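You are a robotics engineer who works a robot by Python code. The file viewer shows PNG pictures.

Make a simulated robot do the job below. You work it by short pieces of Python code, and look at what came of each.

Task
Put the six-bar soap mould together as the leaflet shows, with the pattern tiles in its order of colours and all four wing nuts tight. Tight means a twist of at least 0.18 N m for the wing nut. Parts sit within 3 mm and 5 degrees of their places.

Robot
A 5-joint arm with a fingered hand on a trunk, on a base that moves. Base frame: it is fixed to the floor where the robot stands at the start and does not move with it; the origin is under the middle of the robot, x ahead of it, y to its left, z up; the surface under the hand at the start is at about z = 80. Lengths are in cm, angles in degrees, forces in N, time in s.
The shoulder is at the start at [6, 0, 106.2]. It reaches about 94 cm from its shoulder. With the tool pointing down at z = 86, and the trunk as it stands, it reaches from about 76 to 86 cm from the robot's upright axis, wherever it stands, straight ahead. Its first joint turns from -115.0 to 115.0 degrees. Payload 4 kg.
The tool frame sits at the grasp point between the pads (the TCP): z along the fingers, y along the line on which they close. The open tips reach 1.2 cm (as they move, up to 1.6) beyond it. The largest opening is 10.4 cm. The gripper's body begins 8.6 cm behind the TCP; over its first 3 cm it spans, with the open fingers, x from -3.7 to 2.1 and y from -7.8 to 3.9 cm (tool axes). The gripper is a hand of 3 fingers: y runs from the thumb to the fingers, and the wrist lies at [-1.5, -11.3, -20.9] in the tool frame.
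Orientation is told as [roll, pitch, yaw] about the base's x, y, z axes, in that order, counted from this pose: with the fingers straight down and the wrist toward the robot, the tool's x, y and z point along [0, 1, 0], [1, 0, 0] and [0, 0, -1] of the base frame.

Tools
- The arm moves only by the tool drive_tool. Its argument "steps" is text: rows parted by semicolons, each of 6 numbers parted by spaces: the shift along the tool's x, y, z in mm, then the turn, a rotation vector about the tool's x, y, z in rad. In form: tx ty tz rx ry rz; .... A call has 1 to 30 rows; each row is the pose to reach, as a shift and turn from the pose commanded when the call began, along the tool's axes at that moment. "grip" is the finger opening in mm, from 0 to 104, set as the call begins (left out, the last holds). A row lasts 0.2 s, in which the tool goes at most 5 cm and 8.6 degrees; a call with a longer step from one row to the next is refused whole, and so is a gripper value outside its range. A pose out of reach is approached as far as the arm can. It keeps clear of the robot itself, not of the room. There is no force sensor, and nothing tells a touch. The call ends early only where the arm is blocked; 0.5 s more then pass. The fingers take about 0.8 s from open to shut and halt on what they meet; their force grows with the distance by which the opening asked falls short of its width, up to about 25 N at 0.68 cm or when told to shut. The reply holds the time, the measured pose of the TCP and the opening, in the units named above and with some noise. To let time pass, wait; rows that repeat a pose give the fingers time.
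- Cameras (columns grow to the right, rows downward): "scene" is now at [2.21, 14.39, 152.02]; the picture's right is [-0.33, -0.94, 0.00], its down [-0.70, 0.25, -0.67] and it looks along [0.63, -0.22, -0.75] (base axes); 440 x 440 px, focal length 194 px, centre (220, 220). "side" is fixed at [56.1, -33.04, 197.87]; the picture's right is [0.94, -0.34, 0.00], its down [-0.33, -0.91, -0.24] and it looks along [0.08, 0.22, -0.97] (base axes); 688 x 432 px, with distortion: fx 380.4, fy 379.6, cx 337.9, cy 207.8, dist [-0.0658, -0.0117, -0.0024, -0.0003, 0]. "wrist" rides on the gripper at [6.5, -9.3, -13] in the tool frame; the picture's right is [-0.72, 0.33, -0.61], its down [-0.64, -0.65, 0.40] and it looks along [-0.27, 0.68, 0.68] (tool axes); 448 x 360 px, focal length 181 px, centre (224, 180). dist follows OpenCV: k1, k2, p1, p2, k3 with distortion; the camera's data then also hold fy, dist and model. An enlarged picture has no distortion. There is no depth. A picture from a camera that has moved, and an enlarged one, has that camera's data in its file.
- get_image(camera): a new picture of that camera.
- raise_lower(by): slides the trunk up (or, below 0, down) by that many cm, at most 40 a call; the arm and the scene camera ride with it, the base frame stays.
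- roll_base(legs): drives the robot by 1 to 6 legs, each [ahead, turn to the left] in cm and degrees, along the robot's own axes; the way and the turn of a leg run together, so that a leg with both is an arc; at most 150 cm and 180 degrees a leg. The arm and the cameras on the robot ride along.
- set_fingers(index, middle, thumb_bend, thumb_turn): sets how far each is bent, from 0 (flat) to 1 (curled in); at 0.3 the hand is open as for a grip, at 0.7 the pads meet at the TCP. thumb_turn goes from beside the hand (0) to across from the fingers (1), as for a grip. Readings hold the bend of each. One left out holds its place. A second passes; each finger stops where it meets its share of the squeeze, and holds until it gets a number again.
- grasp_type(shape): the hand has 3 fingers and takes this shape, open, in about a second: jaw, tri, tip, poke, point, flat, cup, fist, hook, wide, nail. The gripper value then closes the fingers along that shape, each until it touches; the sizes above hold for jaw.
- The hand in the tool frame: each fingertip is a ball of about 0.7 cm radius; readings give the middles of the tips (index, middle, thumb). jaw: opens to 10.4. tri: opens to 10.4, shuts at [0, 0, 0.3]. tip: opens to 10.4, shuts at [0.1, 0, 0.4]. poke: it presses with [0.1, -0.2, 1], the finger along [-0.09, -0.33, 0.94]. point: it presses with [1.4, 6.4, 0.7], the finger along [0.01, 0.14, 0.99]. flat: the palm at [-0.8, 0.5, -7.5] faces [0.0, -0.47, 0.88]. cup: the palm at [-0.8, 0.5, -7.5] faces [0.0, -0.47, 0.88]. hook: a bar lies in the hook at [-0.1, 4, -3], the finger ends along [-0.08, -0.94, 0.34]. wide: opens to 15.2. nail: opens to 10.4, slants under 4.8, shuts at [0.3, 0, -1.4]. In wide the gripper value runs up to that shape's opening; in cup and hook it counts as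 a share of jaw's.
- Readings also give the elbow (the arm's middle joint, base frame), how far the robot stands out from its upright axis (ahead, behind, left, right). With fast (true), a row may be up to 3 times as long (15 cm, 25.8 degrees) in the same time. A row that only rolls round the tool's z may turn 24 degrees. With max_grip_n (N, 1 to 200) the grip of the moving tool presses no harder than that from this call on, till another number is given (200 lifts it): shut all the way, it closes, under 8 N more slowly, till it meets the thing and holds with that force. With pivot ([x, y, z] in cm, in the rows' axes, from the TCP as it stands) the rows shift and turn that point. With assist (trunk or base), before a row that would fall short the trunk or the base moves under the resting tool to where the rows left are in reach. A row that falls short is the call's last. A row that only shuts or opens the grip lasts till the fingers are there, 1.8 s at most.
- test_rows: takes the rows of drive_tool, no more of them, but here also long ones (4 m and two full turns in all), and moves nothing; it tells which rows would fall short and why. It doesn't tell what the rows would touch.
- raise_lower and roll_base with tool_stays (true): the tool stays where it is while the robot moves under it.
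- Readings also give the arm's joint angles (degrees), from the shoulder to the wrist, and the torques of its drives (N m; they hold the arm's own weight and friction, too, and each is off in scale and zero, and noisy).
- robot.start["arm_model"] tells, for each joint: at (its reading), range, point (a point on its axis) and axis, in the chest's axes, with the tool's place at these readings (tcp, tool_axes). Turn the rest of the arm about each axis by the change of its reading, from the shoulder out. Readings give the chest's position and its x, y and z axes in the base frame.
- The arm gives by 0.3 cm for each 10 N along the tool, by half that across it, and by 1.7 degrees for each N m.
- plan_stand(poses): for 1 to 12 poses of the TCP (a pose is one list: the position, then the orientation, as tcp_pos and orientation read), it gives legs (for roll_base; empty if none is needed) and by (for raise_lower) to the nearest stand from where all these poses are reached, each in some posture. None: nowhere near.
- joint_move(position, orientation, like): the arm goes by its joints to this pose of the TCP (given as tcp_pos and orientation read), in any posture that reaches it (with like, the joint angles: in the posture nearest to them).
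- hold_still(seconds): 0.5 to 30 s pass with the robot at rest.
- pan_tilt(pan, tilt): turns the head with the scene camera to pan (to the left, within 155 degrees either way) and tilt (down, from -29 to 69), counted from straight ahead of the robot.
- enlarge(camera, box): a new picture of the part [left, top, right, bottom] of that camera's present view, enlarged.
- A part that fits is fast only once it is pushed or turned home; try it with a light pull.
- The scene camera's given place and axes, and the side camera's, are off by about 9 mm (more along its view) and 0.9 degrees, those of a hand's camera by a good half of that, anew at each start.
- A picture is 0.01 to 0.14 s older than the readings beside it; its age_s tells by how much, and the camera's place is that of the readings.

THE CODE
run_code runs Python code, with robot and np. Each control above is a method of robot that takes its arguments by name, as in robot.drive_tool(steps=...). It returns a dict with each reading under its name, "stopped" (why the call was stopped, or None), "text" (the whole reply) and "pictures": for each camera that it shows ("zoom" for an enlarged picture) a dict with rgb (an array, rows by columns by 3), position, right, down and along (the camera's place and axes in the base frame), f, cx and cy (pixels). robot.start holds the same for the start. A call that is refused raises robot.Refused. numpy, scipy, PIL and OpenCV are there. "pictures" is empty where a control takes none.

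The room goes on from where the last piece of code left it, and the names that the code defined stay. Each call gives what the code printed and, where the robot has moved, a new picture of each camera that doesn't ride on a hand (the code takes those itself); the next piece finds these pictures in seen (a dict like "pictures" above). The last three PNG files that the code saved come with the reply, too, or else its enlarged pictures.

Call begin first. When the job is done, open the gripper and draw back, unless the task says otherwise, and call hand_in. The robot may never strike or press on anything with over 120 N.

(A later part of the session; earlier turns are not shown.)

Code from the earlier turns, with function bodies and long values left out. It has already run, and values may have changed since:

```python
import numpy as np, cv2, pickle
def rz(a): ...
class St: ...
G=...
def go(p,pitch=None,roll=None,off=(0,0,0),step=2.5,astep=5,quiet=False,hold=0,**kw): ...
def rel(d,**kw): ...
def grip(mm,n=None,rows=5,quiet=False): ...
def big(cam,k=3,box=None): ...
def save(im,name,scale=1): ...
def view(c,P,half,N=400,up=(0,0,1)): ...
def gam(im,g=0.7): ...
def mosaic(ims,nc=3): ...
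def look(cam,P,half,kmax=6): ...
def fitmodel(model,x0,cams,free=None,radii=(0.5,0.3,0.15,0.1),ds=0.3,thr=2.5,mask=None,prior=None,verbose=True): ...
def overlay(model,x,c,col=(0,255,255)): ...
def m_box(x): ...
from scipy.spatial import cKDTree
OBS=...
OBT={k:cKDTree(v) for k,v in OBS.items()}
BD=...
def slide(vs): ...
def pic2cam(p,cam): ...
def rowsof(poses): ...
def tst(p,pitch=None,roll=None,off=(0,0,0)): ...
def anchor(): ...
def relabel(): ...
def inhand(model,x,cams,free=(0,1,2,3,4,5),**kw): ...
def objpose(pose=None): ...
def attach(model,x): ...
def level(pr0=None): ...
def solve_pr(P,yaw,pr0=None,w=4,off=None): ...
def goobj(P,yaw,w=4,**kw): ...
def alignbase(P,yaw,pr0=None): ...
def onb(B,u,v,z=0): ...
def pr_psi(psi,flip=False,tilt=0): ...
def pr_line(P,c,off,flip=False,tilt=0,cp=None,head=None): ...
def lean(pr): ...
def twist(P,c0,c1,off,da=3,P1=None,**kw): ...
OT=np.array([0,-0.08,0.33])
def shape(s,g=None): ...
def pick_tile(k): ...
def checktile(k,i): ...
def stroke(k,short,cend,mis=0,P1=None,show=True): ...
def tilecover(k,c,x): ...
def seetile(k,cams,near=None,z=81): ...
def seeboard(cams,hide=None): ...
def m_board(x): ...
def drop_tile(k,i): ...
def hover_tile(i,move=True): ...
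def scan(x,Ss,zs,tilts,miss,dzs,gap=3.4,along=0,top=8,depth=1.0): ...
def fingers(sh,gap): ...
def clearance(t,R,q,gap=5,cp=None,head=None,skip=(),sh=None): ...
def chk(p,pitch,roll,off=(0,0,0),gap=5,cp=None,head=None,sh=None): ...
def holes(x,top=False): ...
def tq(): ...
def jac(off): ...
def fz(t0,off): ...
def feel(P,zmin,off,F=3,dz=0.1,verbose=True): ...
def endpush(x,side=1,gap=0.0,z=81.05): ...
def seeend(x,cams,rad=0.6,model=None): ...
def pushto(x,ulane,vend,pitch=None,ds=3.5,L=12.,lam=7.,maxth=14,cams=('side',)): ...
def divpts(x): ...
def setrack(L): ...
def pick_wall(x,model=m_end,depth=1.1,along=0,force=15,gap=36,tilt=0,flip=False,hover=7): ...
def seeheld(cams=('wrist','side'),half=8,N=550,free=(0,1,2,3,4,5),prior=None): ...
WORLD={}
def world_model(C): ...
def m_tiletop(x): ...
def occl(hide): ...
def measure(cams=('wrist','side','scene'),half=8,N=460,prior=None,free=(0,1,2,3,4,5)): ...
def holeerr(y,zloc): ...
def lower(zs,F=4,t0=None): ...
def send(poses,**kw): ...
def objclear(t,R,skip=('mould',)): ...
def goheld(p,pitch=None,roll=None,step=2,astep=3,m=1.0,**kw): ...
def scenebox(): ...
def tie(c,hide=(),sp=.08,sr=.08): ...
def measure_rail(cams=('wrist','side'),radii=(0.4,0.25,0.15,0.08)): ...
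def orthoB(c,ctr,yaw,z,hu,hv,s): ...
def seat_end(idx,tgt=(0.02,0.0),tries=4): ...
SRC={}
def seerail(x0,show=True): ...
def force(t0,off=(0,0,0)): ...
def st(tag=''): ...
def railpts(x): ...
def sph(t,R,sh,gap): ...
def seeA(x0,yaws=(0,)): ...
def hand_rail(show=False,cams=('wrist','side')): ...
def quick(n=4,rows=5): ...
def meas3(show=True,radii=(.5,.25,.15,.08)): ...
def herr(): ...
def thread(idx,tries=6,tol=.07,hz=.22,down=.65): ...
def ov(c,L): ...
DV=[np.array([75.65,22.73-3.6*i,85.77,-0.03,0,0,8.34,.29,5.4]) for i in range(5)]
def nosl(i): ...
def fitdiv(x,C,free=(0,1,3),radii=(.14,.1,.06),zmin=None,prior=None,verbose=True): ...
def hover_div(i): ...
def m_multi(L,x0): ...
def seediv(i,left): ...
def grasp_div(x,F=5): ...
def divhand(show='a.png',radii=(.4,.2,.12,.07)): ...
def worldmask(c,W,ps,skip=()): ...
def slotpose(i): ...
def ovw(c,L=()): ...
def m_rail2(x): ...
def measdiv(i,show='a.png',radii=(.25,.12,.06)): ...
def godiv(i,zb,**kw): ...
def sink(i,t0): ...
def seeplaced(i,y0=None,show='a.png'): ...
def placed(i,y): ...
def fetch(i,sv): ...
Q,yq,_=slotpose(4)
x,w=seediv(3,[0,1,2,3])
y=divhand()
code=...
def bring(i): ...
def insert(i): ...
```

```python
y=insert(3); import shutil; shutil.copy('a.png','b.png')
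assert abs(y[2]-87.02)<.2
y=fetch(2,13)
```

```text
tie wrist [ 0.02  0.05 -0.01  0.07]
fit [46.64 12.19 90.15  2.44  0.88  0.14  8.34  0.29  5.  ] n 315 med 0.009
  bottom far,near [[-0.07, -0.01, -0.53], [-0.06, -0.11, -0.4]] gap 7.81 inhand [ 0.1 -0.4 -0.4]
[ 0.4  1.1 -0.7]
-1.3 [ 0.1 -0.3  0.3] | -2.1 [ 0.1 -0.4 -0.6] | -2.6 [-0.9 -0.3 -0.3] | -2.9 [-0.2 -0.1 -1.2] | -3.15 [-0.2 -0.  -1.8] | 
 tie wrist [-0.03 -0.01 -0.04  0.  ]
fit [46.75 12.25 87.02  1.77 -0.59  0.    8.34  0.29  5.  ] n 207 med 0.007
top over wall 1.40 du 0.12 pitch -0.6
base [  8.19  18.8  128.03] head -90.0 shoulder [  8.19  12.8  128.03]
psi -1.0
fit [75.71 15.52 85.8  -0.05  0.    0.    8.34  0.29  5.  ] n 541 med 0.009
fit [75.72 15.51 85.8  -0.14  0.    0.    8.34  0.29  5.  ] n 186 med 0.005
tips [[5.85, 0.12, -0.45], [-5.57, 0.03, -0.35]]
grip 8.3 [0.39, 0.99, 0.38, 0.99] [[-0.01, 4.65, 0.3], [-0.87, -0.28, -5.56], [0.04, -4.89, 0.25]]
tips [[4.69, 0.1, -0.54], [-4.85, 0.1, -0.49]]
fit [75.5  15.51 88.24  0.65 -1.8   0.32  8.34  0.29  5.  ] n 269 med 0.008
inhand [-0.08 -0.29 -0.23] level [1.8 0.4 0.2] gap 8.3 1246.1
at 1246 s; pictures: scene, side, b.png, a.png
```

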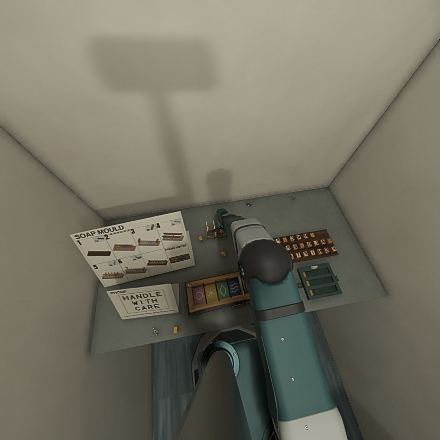

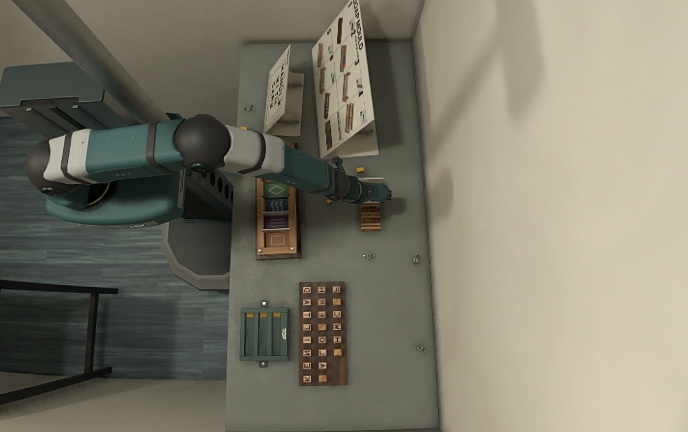

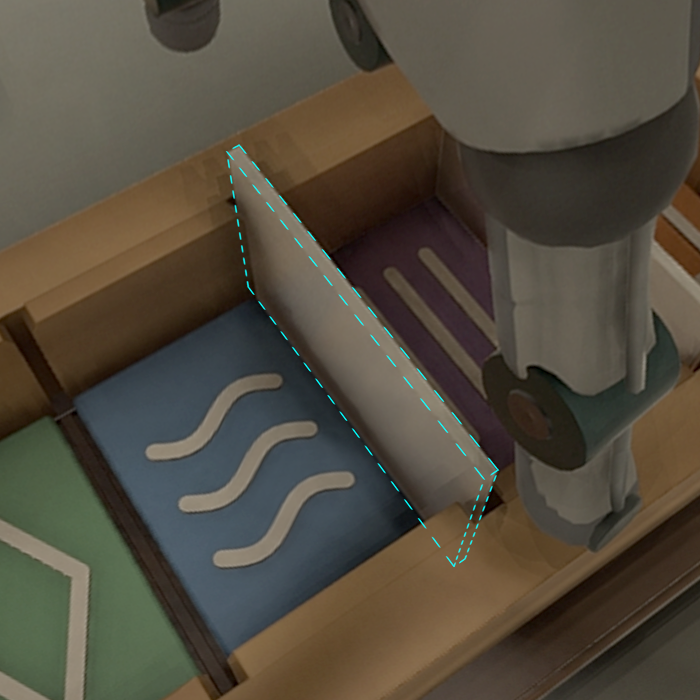

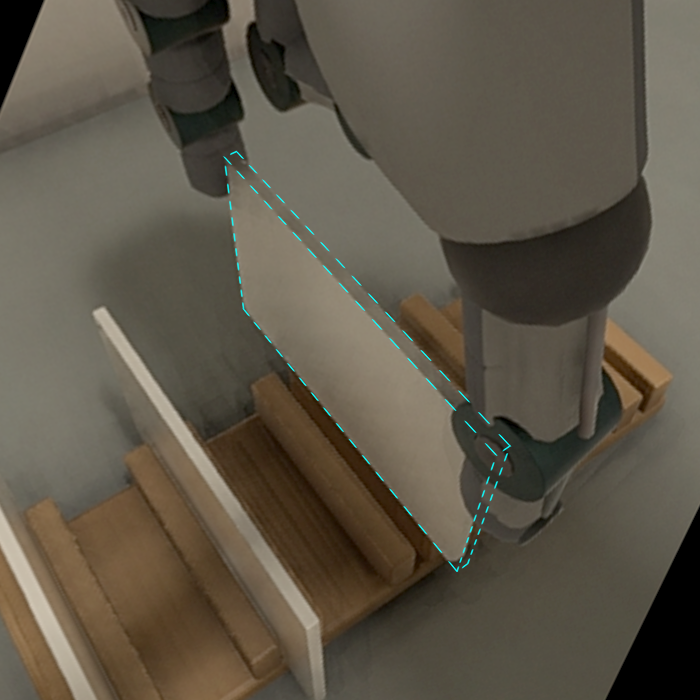

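```python
b=bring(2)
```

```text
fit [52.42 16.56 94.57  2.91 -0.54  0.24  8.34  0.29  5.  ] n 262 med 0.010
inhand [-0.1  -0.3  -0.18] level [2.1 0.3 0.4] gap 8.3 1250.0
level 2.1 0.3 az 1.4
base [  8.13  21.31 128.01] head -90.0 shoulder [  8.13  15.31 128.01]
 tie wrist [ 0.03  0.08 -0.04 -0.02]
fit [46.48 17.57 91.62  1.67  0.22 -0.02  8.34  0.29  5.  ] n 326 med 0.005
  bottom far,near [[0.02, 0.01, 0.98], [0.02, 0.02, 1.01]] gap 8.3 inhand [-0.   -0.27 -0.18]
[-0.16 -0.   -0.05]
 tie wrist [-0.02  0.04 -0.02 -0.02]
fit [46.41 17.59 90.9   1.68  0.29  0.04  8.34  0.29  5.  ] n 321 med 0.006
  bottom far,near [[-0.05, 0.03, 0.26], [-0.05, 0.05, 0.3]] gap 8.3 inhand [-0.05 -0.31 -0.19]
at 1254 s; pictures: scene, side, a.png
```

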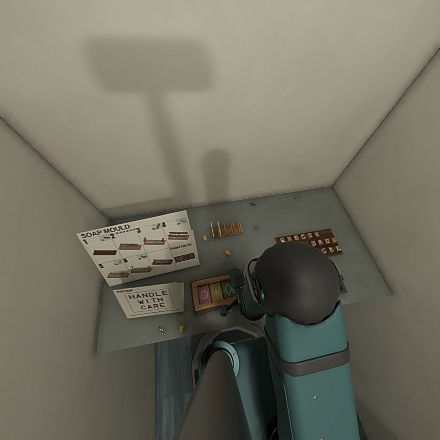

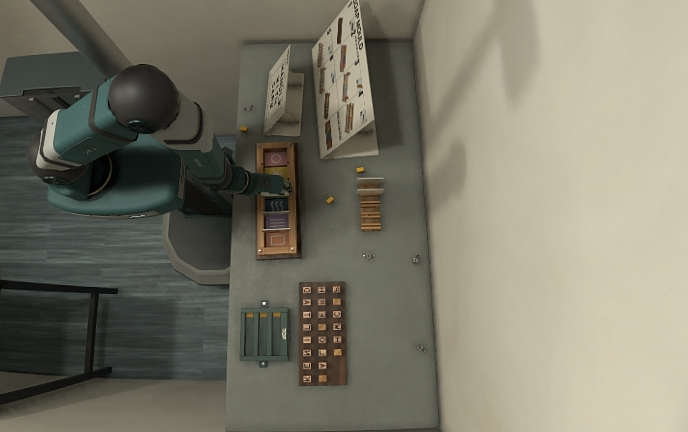

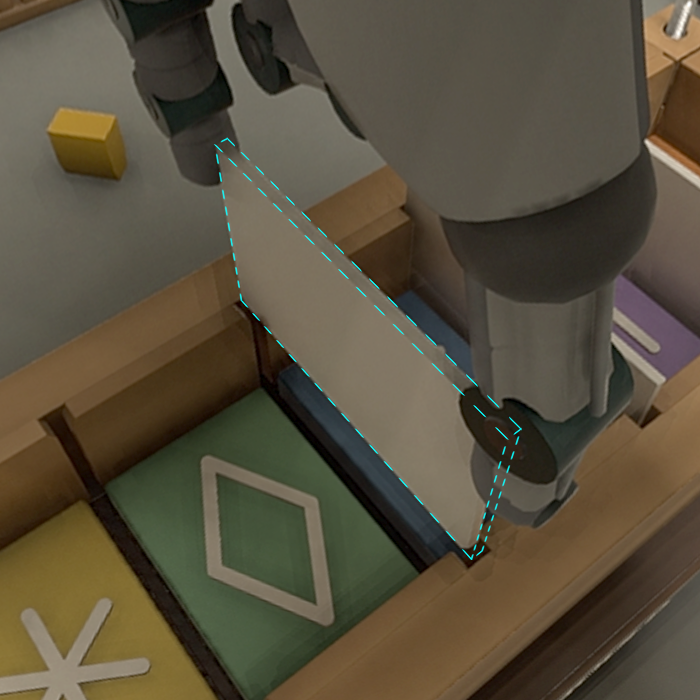

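```python
y=insert(2); shutil.copy('a.png','b.png')
assert abs(y[2]-87.02)<.2
y=fetch(1,15)
```

```text
tie wrist [-0.1   0.06 -0.1   0.  ]
fit [46.43 17.62 89.99  2.66  0.23 -0.45  8.34  0.29  5.  ] n 314 med 0.008
  bottom far,near [[-0.02, 0.1, -0.65], [-0.02, -0.03, -0.62]] gap 8.44 inhand [-0.03 -0.38 -0.09]
[ 0.2  0.2 -0.4]
-1.3 [-0.1  0.5  0.4] | -2.1 [-0.  -0.5  0.3] | -2.6 [-0.2 -0.3 -0.5] | -2.9 [-0.6 -0.5  0.4] | -3.15 [-0.   0.6 -0.5] | 
 tie wrist [-0.03 -0.   -0.09 -0.  ]
fit [46.37 17.55 87.85  1.77 -0.1   0.    8.34  0.29  5.  ] n 198 med 0.006
top over wall 2.23 du -0.07 pitch -0.1
Traceback (most recent call last):
  File "code171", line 2, in <module>
    assert abs(y[2]-87.02)<.2
           ^^^^^^^^^^^^^^^^^^
AssertionError
at 1264 s; pictures: scene, side, a.png, b.png
```

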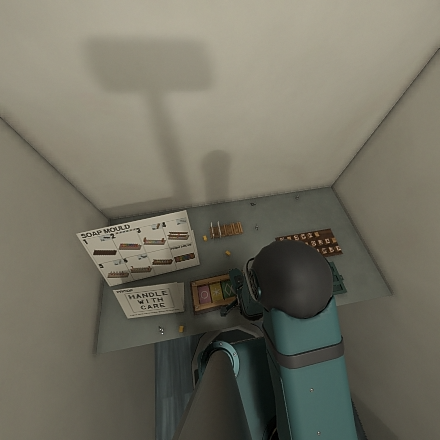

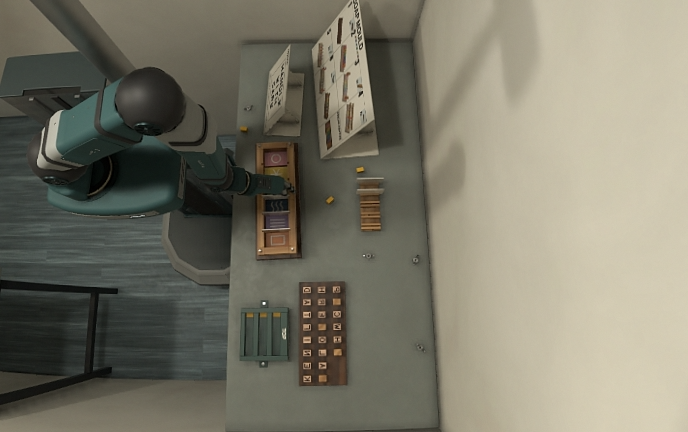

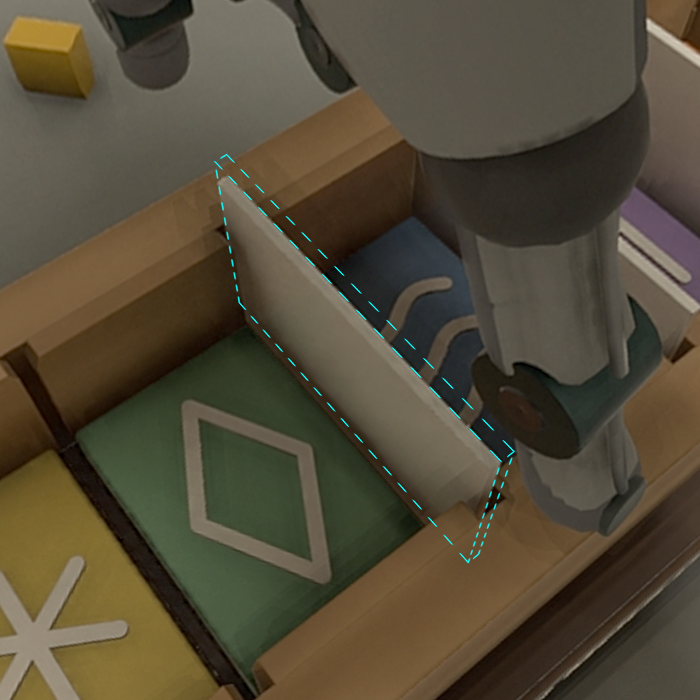

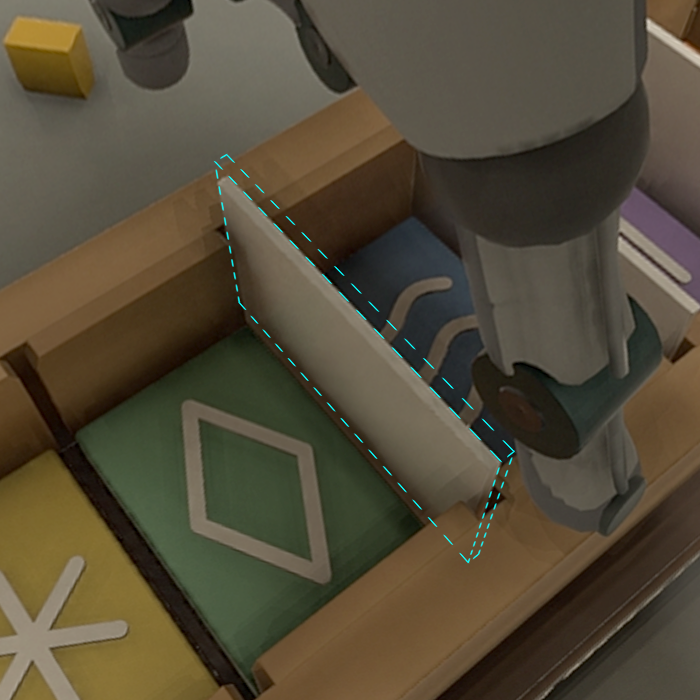

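```python
s=open('lib37.py').read().replace("radii=(.4,.2,.1,.06)","radii=(.1,.06)").replace("save(gam(overlay(m_box,y,view(wt,y[:3]-[0,0,2],7,700))['rgb']),show)","save(gam(overlay(m_box,y,view(wt,y[:3]-[0,0,1],6,800))['rgb']),show)"); open('lib37.py','w').write(s); exec(s)
y=seeplaced(2); placed(2,y)
```

```text
tie wrist [-0.02 -0.   -0.09 -0.02]
fit [46.4  17.55 87.02  1.77 -0.01  0.    8.34  0.29  5.  ] n 14 med 0.004
top over wall 1.40 du -0.03 pitch -0.0
at 1267 s; pictures: a.png
```

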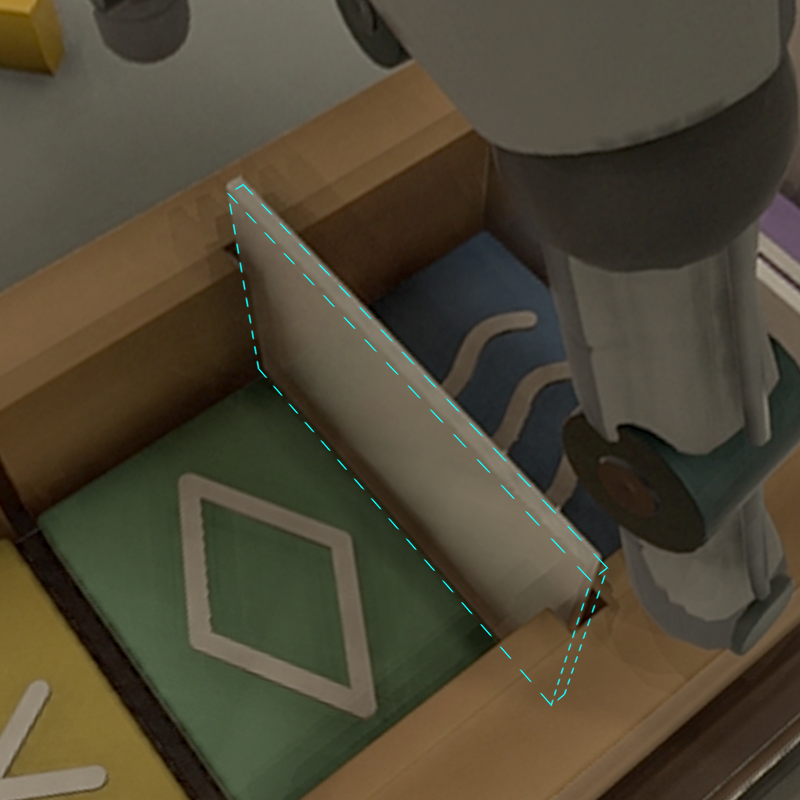

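```python
code='''
def survey(I,views,extra=True):
    for i in I: WORLD.pop('div%d'%i,None)
    Y={i:np.r_[slotpose(i)[0]+[0,0,1.4],slotpose(i)[1],0,0,8.34,.29,5.0] for i in I}
    hide=[(m_box,Y[i]) for i in I]; C=[]
    for v in views:
        if v is not None: go(v[0],v[1],v[2],quiet=True)
        C.append(tie(big('wrist',2.6,(0,60,400,360)),hide))
    if extra: C+= [big('side',6,(245,150,310,250))]
    for i in I:
        def mk(c,W,ps): return worldmask(c,W,ps)&(W[:,2]>85.75)&occl([(m_box,Y[k]) for k in I if k!=i])(c,W,ps)
        Y[i]=fitmodel(m_box,Y[i],C,free=[0,1,2,3,4],mask=mk,radii=(.13,.09,.06),thr=1.5,ds=.06,prior=[.2,.2,.5,3,2,3]+[1]*3)
        print(i,np.round((Y[i][:3]-slotpose(i)[0])@rz(slotpose(i)[1]),2))
    for i in I: placed(i,Y[i])
    return Y,C
'''
open('lib40.py','w').write(code); exec(code); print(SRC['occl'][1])
t=G.cmd[0]; rel([0,0,2],quiet=True)
Y,C=survey([2,3,4],[([50,17,92],0,0),([54,3,92.5],0,0),([56,-4,94],0,0)])
def ovd(v,Y):
    for y in Y.values(): v=overlay(m_box,y,v)
    return v['rgb']
save(gam(mosaic([dict(rgb=ovd(view(c,onb(BD,0,-3,4.5),8,650),Y)) for c in C],2)),'a.png')
```

```text
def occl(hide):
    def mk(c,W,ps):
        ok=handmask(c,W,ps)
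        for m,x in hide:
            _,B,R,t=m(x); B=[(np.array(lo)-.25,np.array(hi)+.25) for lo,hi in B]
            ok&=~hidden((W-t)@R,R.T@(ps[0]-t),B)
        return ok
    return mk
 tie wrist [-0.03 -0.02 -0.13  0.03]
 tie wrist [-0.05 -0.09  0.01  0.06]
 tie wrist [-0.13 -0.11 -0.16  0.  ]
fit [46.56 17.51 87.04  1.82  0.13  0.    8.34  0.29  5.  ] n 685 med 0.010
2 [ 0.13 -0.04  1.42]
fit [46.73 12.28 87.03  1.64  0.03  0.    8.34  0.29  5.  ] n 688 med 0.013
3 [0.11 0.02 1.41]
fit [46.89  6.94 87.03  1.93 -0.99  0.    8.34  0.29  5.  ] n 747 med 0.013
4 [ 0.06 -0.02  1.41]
at 1281 s; pictures: scene, side, a.png
```

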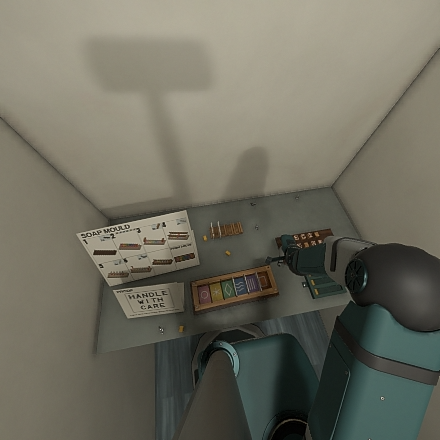

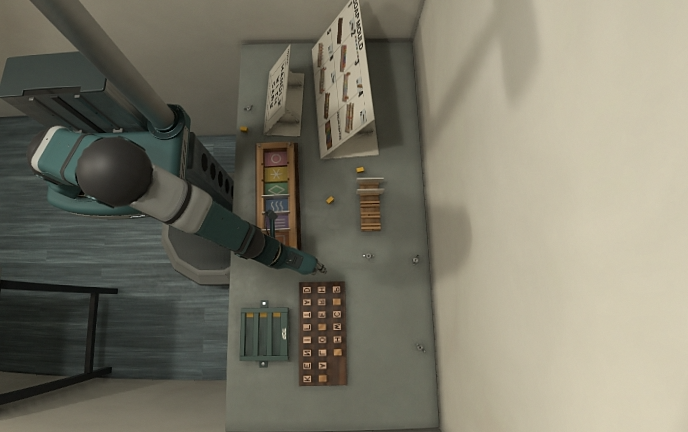

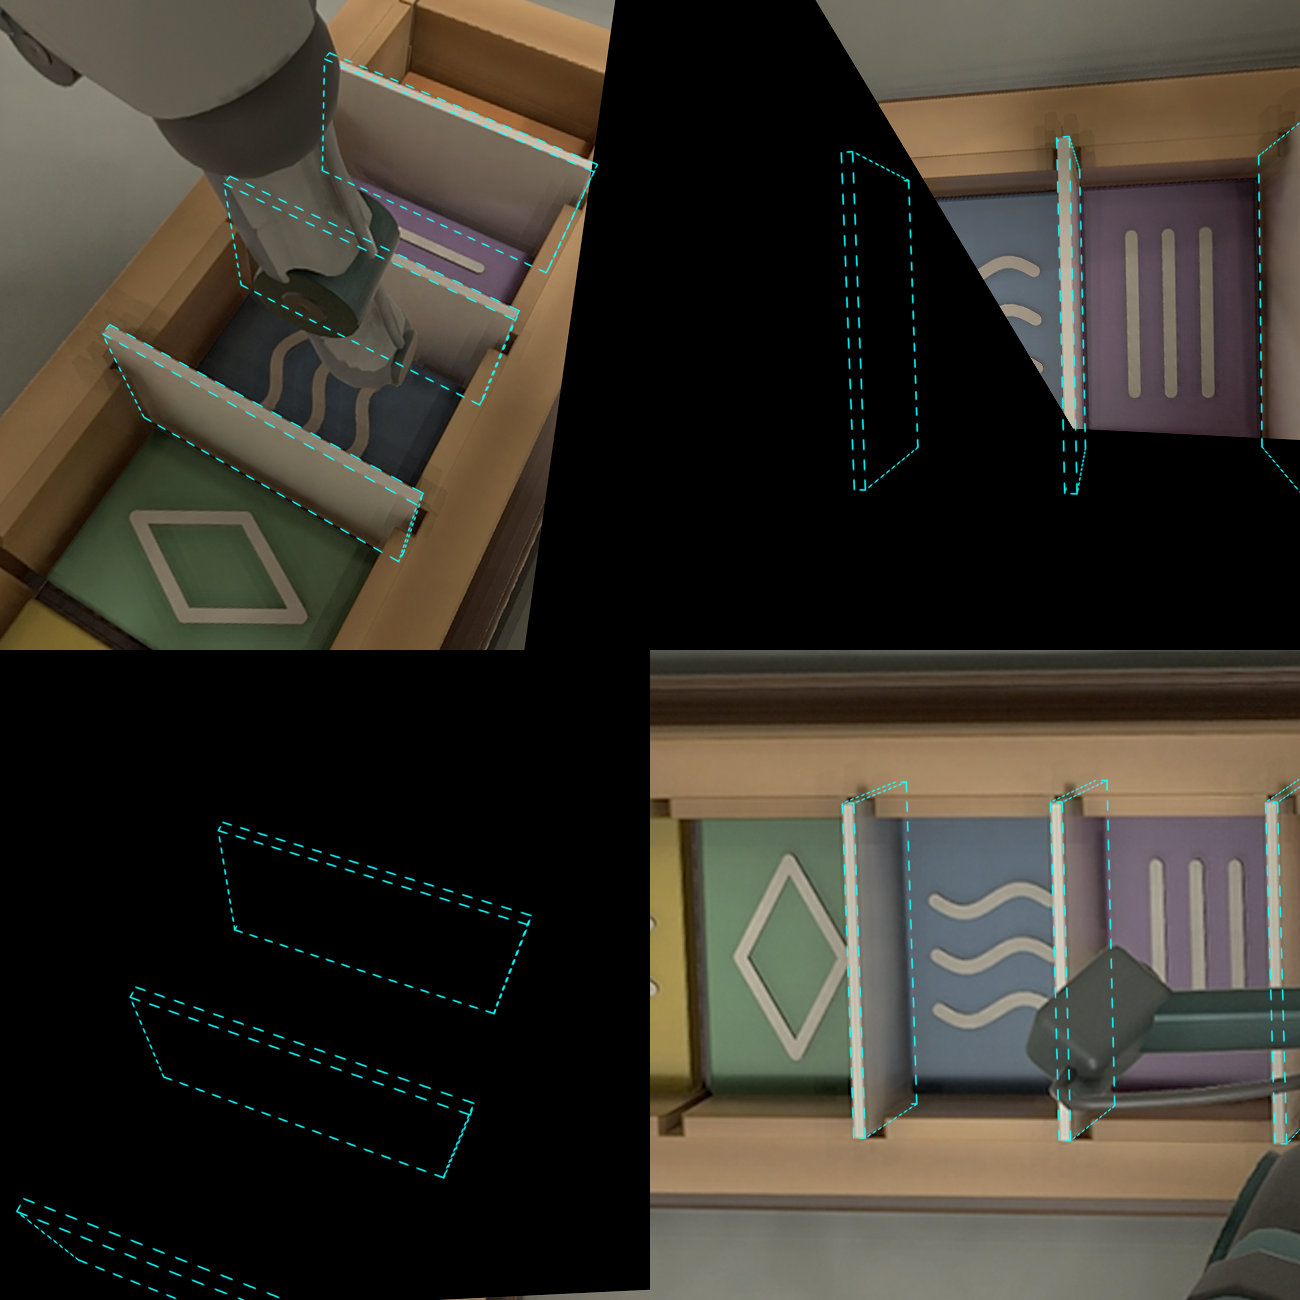

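```python
s=open('lib37.py').read().replace("radii=(.1,.06)","radii=(.16,.1,.06)"); open('lib37.py','w').write(s); exec(s)
y=fetch(1,15); shutil.copy('a.png','b.png')
assert abs(y[4])<4 and abs(y[5])<4
b=bring(1)
```

```text
base [  8.25  21.06 128.18] head -89.9 shoulder [  8.26  15.06 128.18]
psi -2.1
fit [75.65 19.16 85.76  0.03  0.    0.    8.34  0.29  5.  ] n 366 med 0.008
fit [75.65 19.16 85.76  0.01  0.    0.    8.34  0.29  5.  ] n 190 med 0.007
tips [[5.76, -0.22, -0.69], [-5.67, -0.2, -0.52]]
grip 8.46 [0.39, 0.99, 0.37, 0.98] [[-0.02, 4.69, 0.54], [-0.98, -0.44, -5.71], [0.0, -4.75, 0.36]]
tips [[4.87, -0.22, -0.86], [-4.57, -0.22, -0.65]]
fit [75.71 19.12 88.16  0.35 -0.65  0.28  8.34  0.29  5.  ] n 273 med 0.007
inhand [ 0.08 -0.03 -0.17] level [ 0.8  2.1 -1.4] gap 8.46 1298.9
fit [51.95 20.81 94.77  4.31 -0.98  0.23  8.34  0.29  5.  ] n 273 med 0.012
inhand [ 0.19 -0.31 -0.39] level [ 1.5  1.7 -0.7] gap 8.46 1302.9
level 1.5 1.7 az 2.5
base [  8.33  25.36 128.09] head -90.0 shoulder [  8.33  19.36 128.09]
 tie wrist [-0.01 -0.05 -0.02 -0.09]
fit [46.21 22.76 91.5   1.96  0.12  0.15  8.34  0.29  5.  ] n 330 med 0.008
  bottom far,near [[-0.04, -0.06, 0.88], [-0.04, -0.09, 0.89]] gap 8.46 inhand [ 0.14 -0.32 -0.36]
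[0.32 0.02 0.09]
 tie wrist [ 0.04 -0.04  0.01 -0.1 ]
fit [46.19 22.82 90.92  1.99  0.07  0.2   8.34  0.29  5.  ] n 324 med 0.007
  bottom far,near [[-0.06, 0.01, 0.3], [-0.06, -0.02, 0.31]] gap 8.46 inhand [ 0.15 -0.27 -0.4 ]
at 1307 s; pictures: scene, side, b.png, a.png
```

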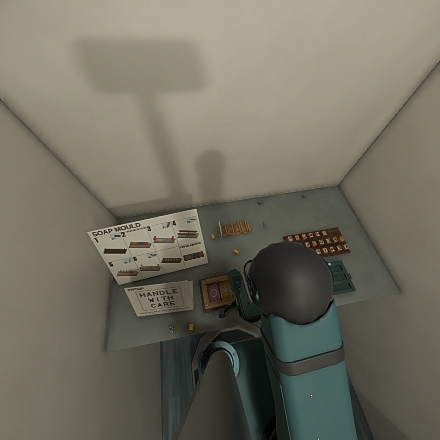

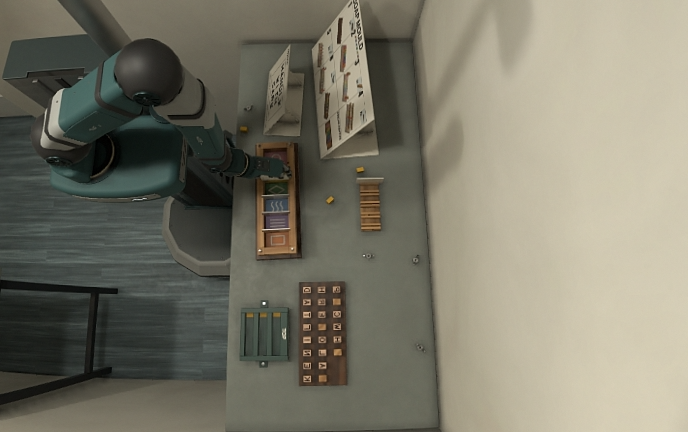

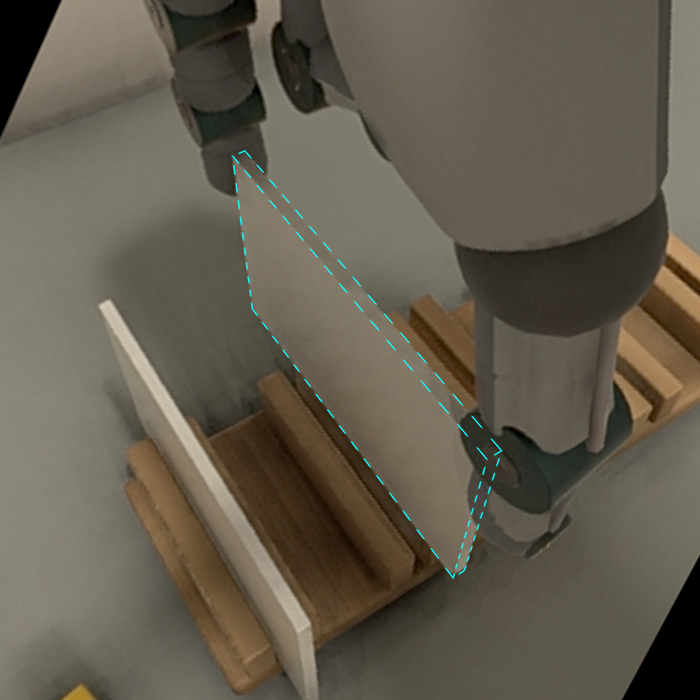

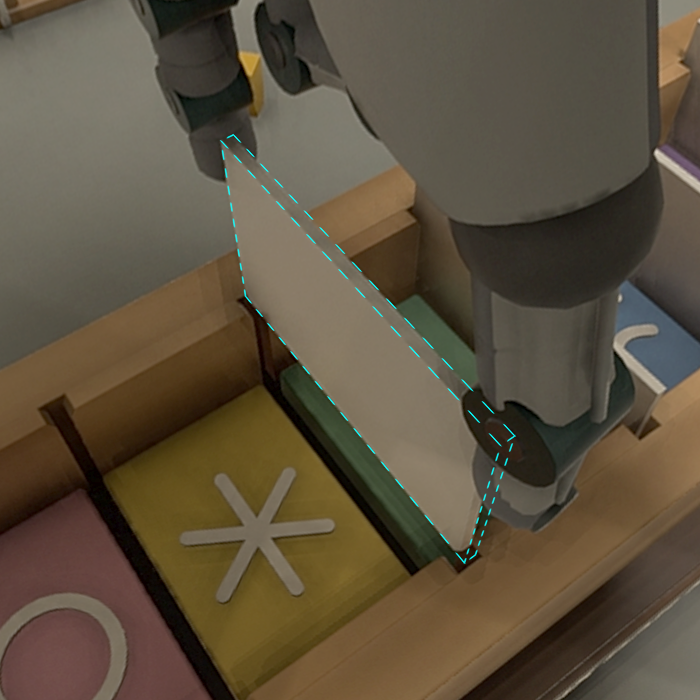

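```python
y=insert(1); shutil.copy('a.png','b.png')
y=fetch(0,13)
```

```text
tie wrist [-0.02 -0.03 -0.04 -0.1 ]
fit [46.16 22.82 90.06  1.94  0.15  0.19  8.34  0.29  5.  ] n 320 med 0.007
  bottom far,near [[-0.1, 0.0, -0.57], [-0.1, -0.02, -0.54]] gap 8.46 inhand [ 0.16 -0.32 -0.36]
[ 0.1 -0.8  0.2]
-1.3 [-0.1  0.   0. ] | -2.1 [ 0.9  0.3 -1.4] | -2.6 [ 0.9 -0.3 -1.9] | -2.9 [ 0.9 -0.  -2.1] | -3.15 [ 0.9 -0.1 -1.8] | 
 tie wrist [-0.02 -0.08 -0.08 -0.09]
fit [46.1  22.85 87.17  1.77 -0.22  0.    8.34  0.29  5.  ] n 202 med 0.007
top over wall 1.55 du -0.14 pitch -0.2
base [  8.22  19.1  128.1 ] head -90.0 shoulder [  8.22  13.1  128.1 ]
psi -6.4
fit [75.74 22.69 85.67 -0.02  0.    0.    8.34  0.29  5.  ] n 170 med 0.006
fit [75.74 22.69 85.67 -0.02  0.    0.    8.34  0.29  5.  ] n 178 med 0.006
tips [[5.52, 0.12, -0.5], [-5.63, 0.09, -0.51]]
grip 8.73 [0.38, 1.0, 0.37, 0.98] [[-0.03, 4.72, 0.52], [-0.89, -0.36, -5.75], [0.03, -4.82, 0.41]]
tips [[4.77, 0.08, -0.78], [-4.77, 0.11, -0.66]]
Traceback (most recent call last):
  File "code175", line 2, in <module>
    y=fetch(0,13)
AssertionError
at 1329 s; pictures: scene, side, a.png, b.png
```

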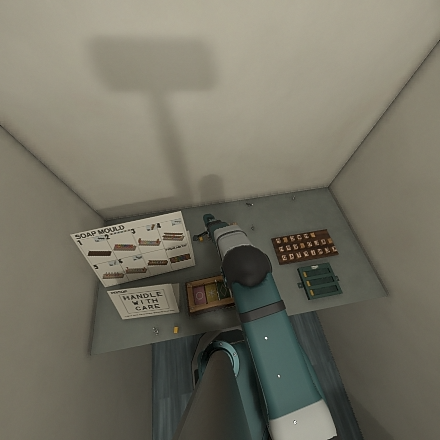

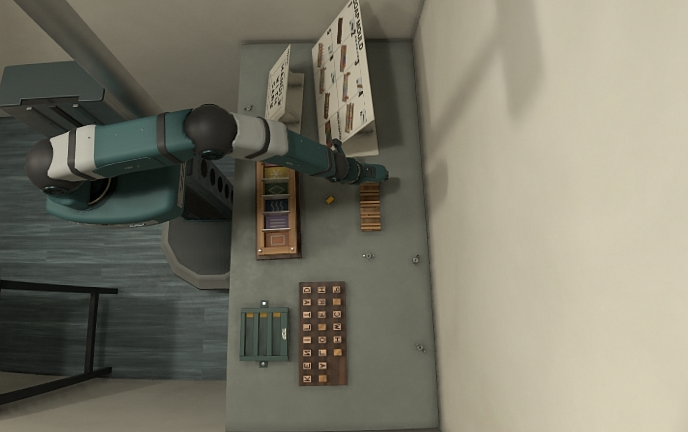

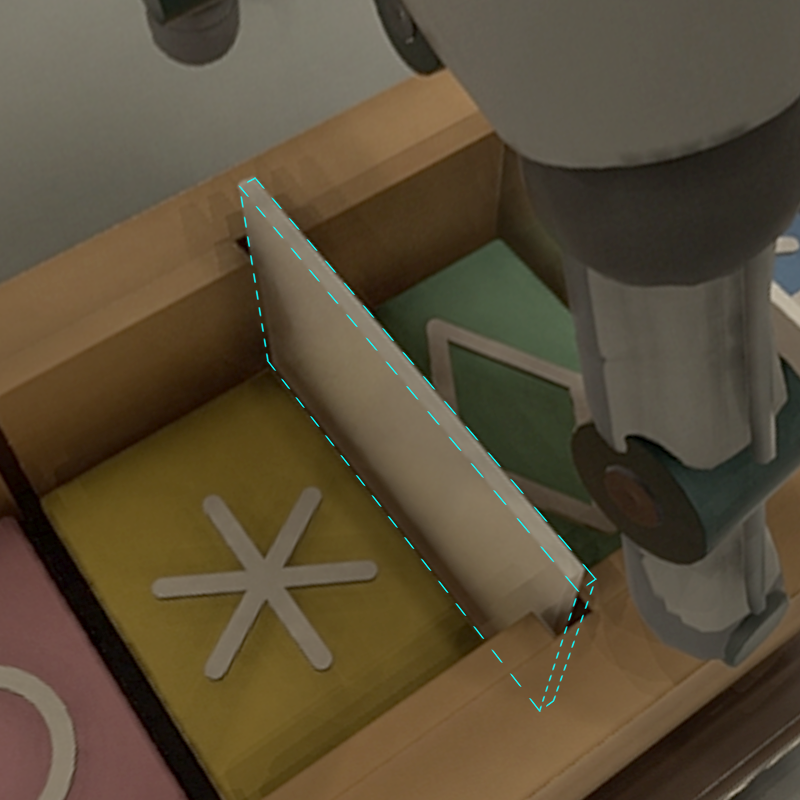

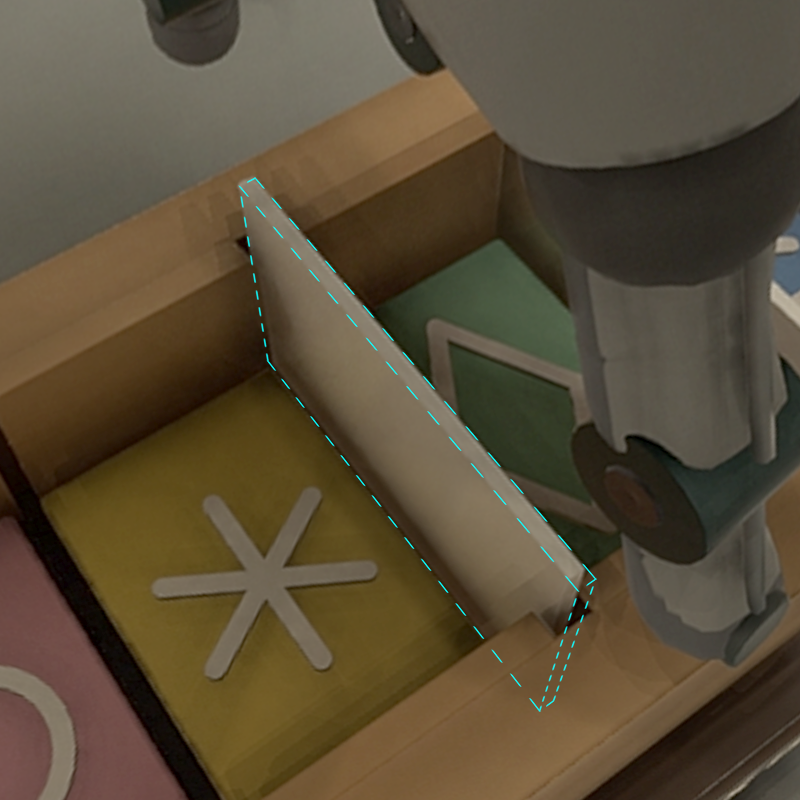

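```python
send([G.cmd]*4); print(G.r['finger_gap'],G.r['fingertips'])
rel([0,0,2.5],step=.5,quiet=True); y=divhand(); shutil.copy('a.png','b.png')
assert abs(y[2]-88.17)<.35 and abs(y[4])<4 and abs(y[5])<4
b=bring(0)
```

```text
8.72 [[0.0, 4.63, 0.51], [-0.89, -0.34, -5.73], [0.03, -4.82, 0.41]]
fit [75.51 22.56 88.43  0.73 -1.77  1.2   8.34  0.29  5.  ] n 249 med 0.010
inhand [-0.04 -0.31 -0.49] level [ 1.6  6.1 -4.3] gap 8.72 1331.8
fit [52.14 25.37 94.58  8.74 -0.01  0.66  8.34  0.29  5.  ] n 250 med 0.010
inhand [-0.03 -0.3  -0.5 ] level [ 1.5  5.4 -3.7] gap 8.72 1336.0
level 1.5 5.4 az 5.5
base [  8.13  28.76 128.13] head -90.1 shoulder [  8.12  22.76 128.13]
 tie wrist [ 0.07 -0.1  -0.18 -0.02]
fit [46.14 27.86 91.3   1.71  0.13  0.23  8.34  0.29  5.  ] n 293 med 0.010
  bottom far,near [[0.07, -0.27, 0.67], [0.07, -0.26, 0.69]] gap 8.72 inhand [-0.17 -0.2  -0.27]
[0.34 0.03 0.1 ]
 tie wrist [ 0.06 -0.06 -0.11  0.02]
fit [46.1  28.09 90.99  1.84  0.05  0.45  8.34  0.29  5.  ] n 296 med 0.009
  bottom far,near [[0.05, -0.01, 0.37], [0.05, -0.02, 0.38]] gap 8.72 inhand [-0.15 -0.2  -0.3 ]
at 1341 s; pictures: scene, side, b.png, a.png
```

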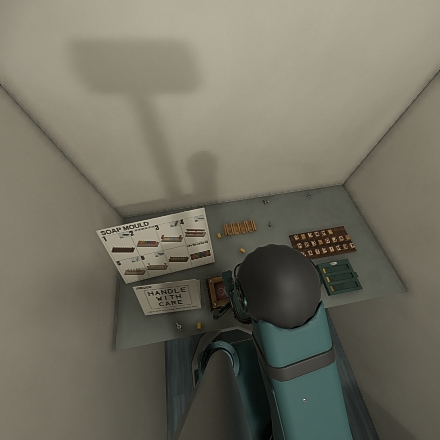

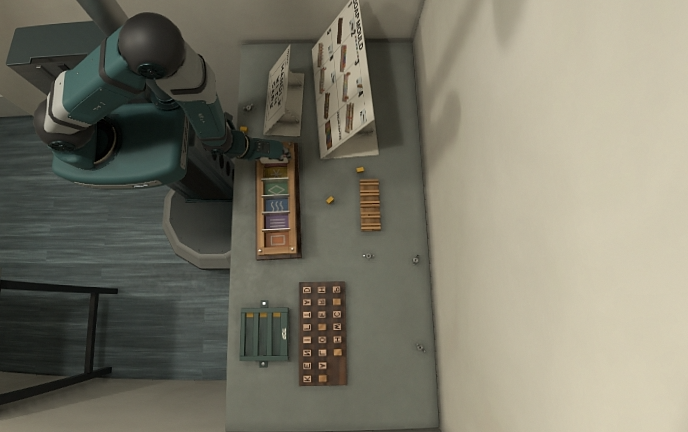

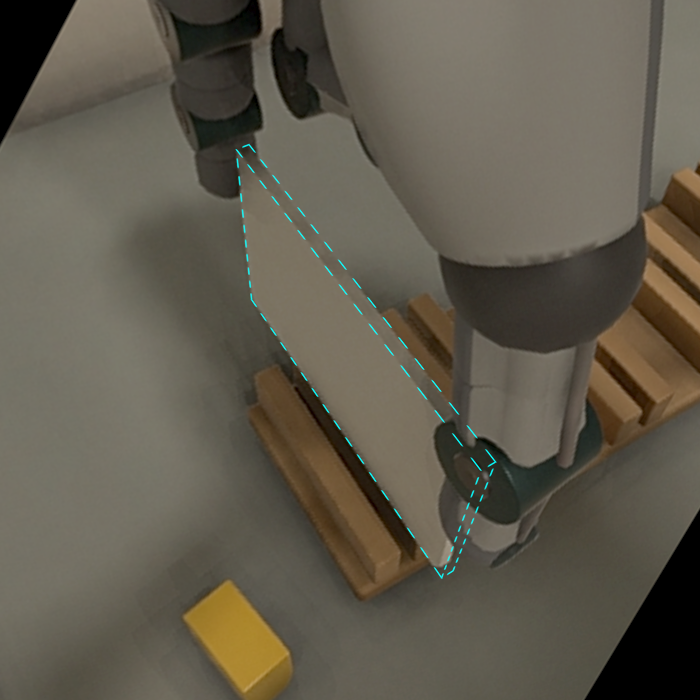

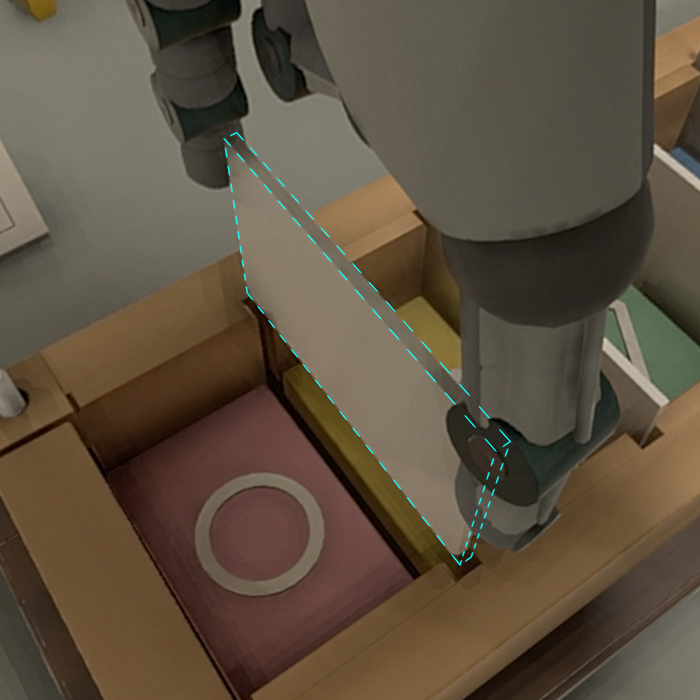

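```python
y=insert(0); shutil.copy('a.png','b.png')
rel([0,0,2],quiet=True)
Y,C=survey([0,1,2,3,4],[([50,28,92],0,0),([50,22,92.5],0,0),([51,16,93],0,0),([52,9,93],0,0)],extra=False)
go([60,-14,102],0,0,quiet=True)
s=big('side',6,(235,135,310,265)); c=look('scene',BD[:3],24)
save(gam(np.vstack([ovd(view(k,onb(BD,0,0,3),21,(1400,600),up=(1,0,0)),Y) for k in(s,c)])),'a.png')
```

```text
tie wrist [ 0.03 -0.07 -0.12  0.  ]
fit [46.02 28.02 90.13  1.84 -0.19  0.5   8.34  0.29  5.  ] n 290 med 0.008
  bottom far,near [[-0.01, -0.08, -0.48], [-0.01, -0.09, -0.5]] gap 8.72 inhand [-0.12 -0.31 -0.38]
[ 0.   0.4 -0.7]
-1.3 [ 1.2  0.  -2.5] | -2.1 [ 0.8 -0.4 -1.4] | -2.6 [-0.3 -0.1 -0.9] | -2.9 [ 0.8 -0.6 -0.8] | -3.15 [-1.4  0.1  1.1] | 
 tie wrist [ 0.01 -0.1  -0.11 -0.  ]
fit [46.14 28.14 86.8   1.78 -0.79  0.    8.34  0.29  5.  ] n 128 med 0.005
top over wall 1.18 du 0.09 pitch -0.8
 tie wrist [-0.02 -0.06 -0.15  0.03]
 tie wrist [ 0.05 -0.05 -0.15 -0.01]
 tie wrist [ 0.01 -0.19 -0.18  0.04]
 tie wrist [-0.03 -0.13 -0.19  0.08]
fit [46.17 28.16 86.93  1.98  0.14  0.    8.34  0.29  5.  ] n 418 med 0.007
0 [0.12 0.01 1.31]
fit [46.31 22.82 87.03  1.62  0.18  0.    8.34  0.29  5.  ] n 727 med 0.011
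1 [ 0.07 -0.03  1.41]
fit [46.48 17.45 86.97  1.2   0.06  0.    8.34  0.29  5.  ] n 817 med 0.016
2 [ 0.04 -0.1   1.35]
fit [46.73 12.18 86.92  1.9  -0.6   0.    8.34  0.29  5.  ] n 846 med 0.011
3 [ 0.1  -0.08  1.3 ]
fit [46.92  6.87 86.91  2.28 -0.47  0.    8.34  0.29  5.  ] n 682 med 0.013
4 [ 0.09 -0.09  1.29]
at 1361 s; pictures: scene, side, b.png, a.png
```

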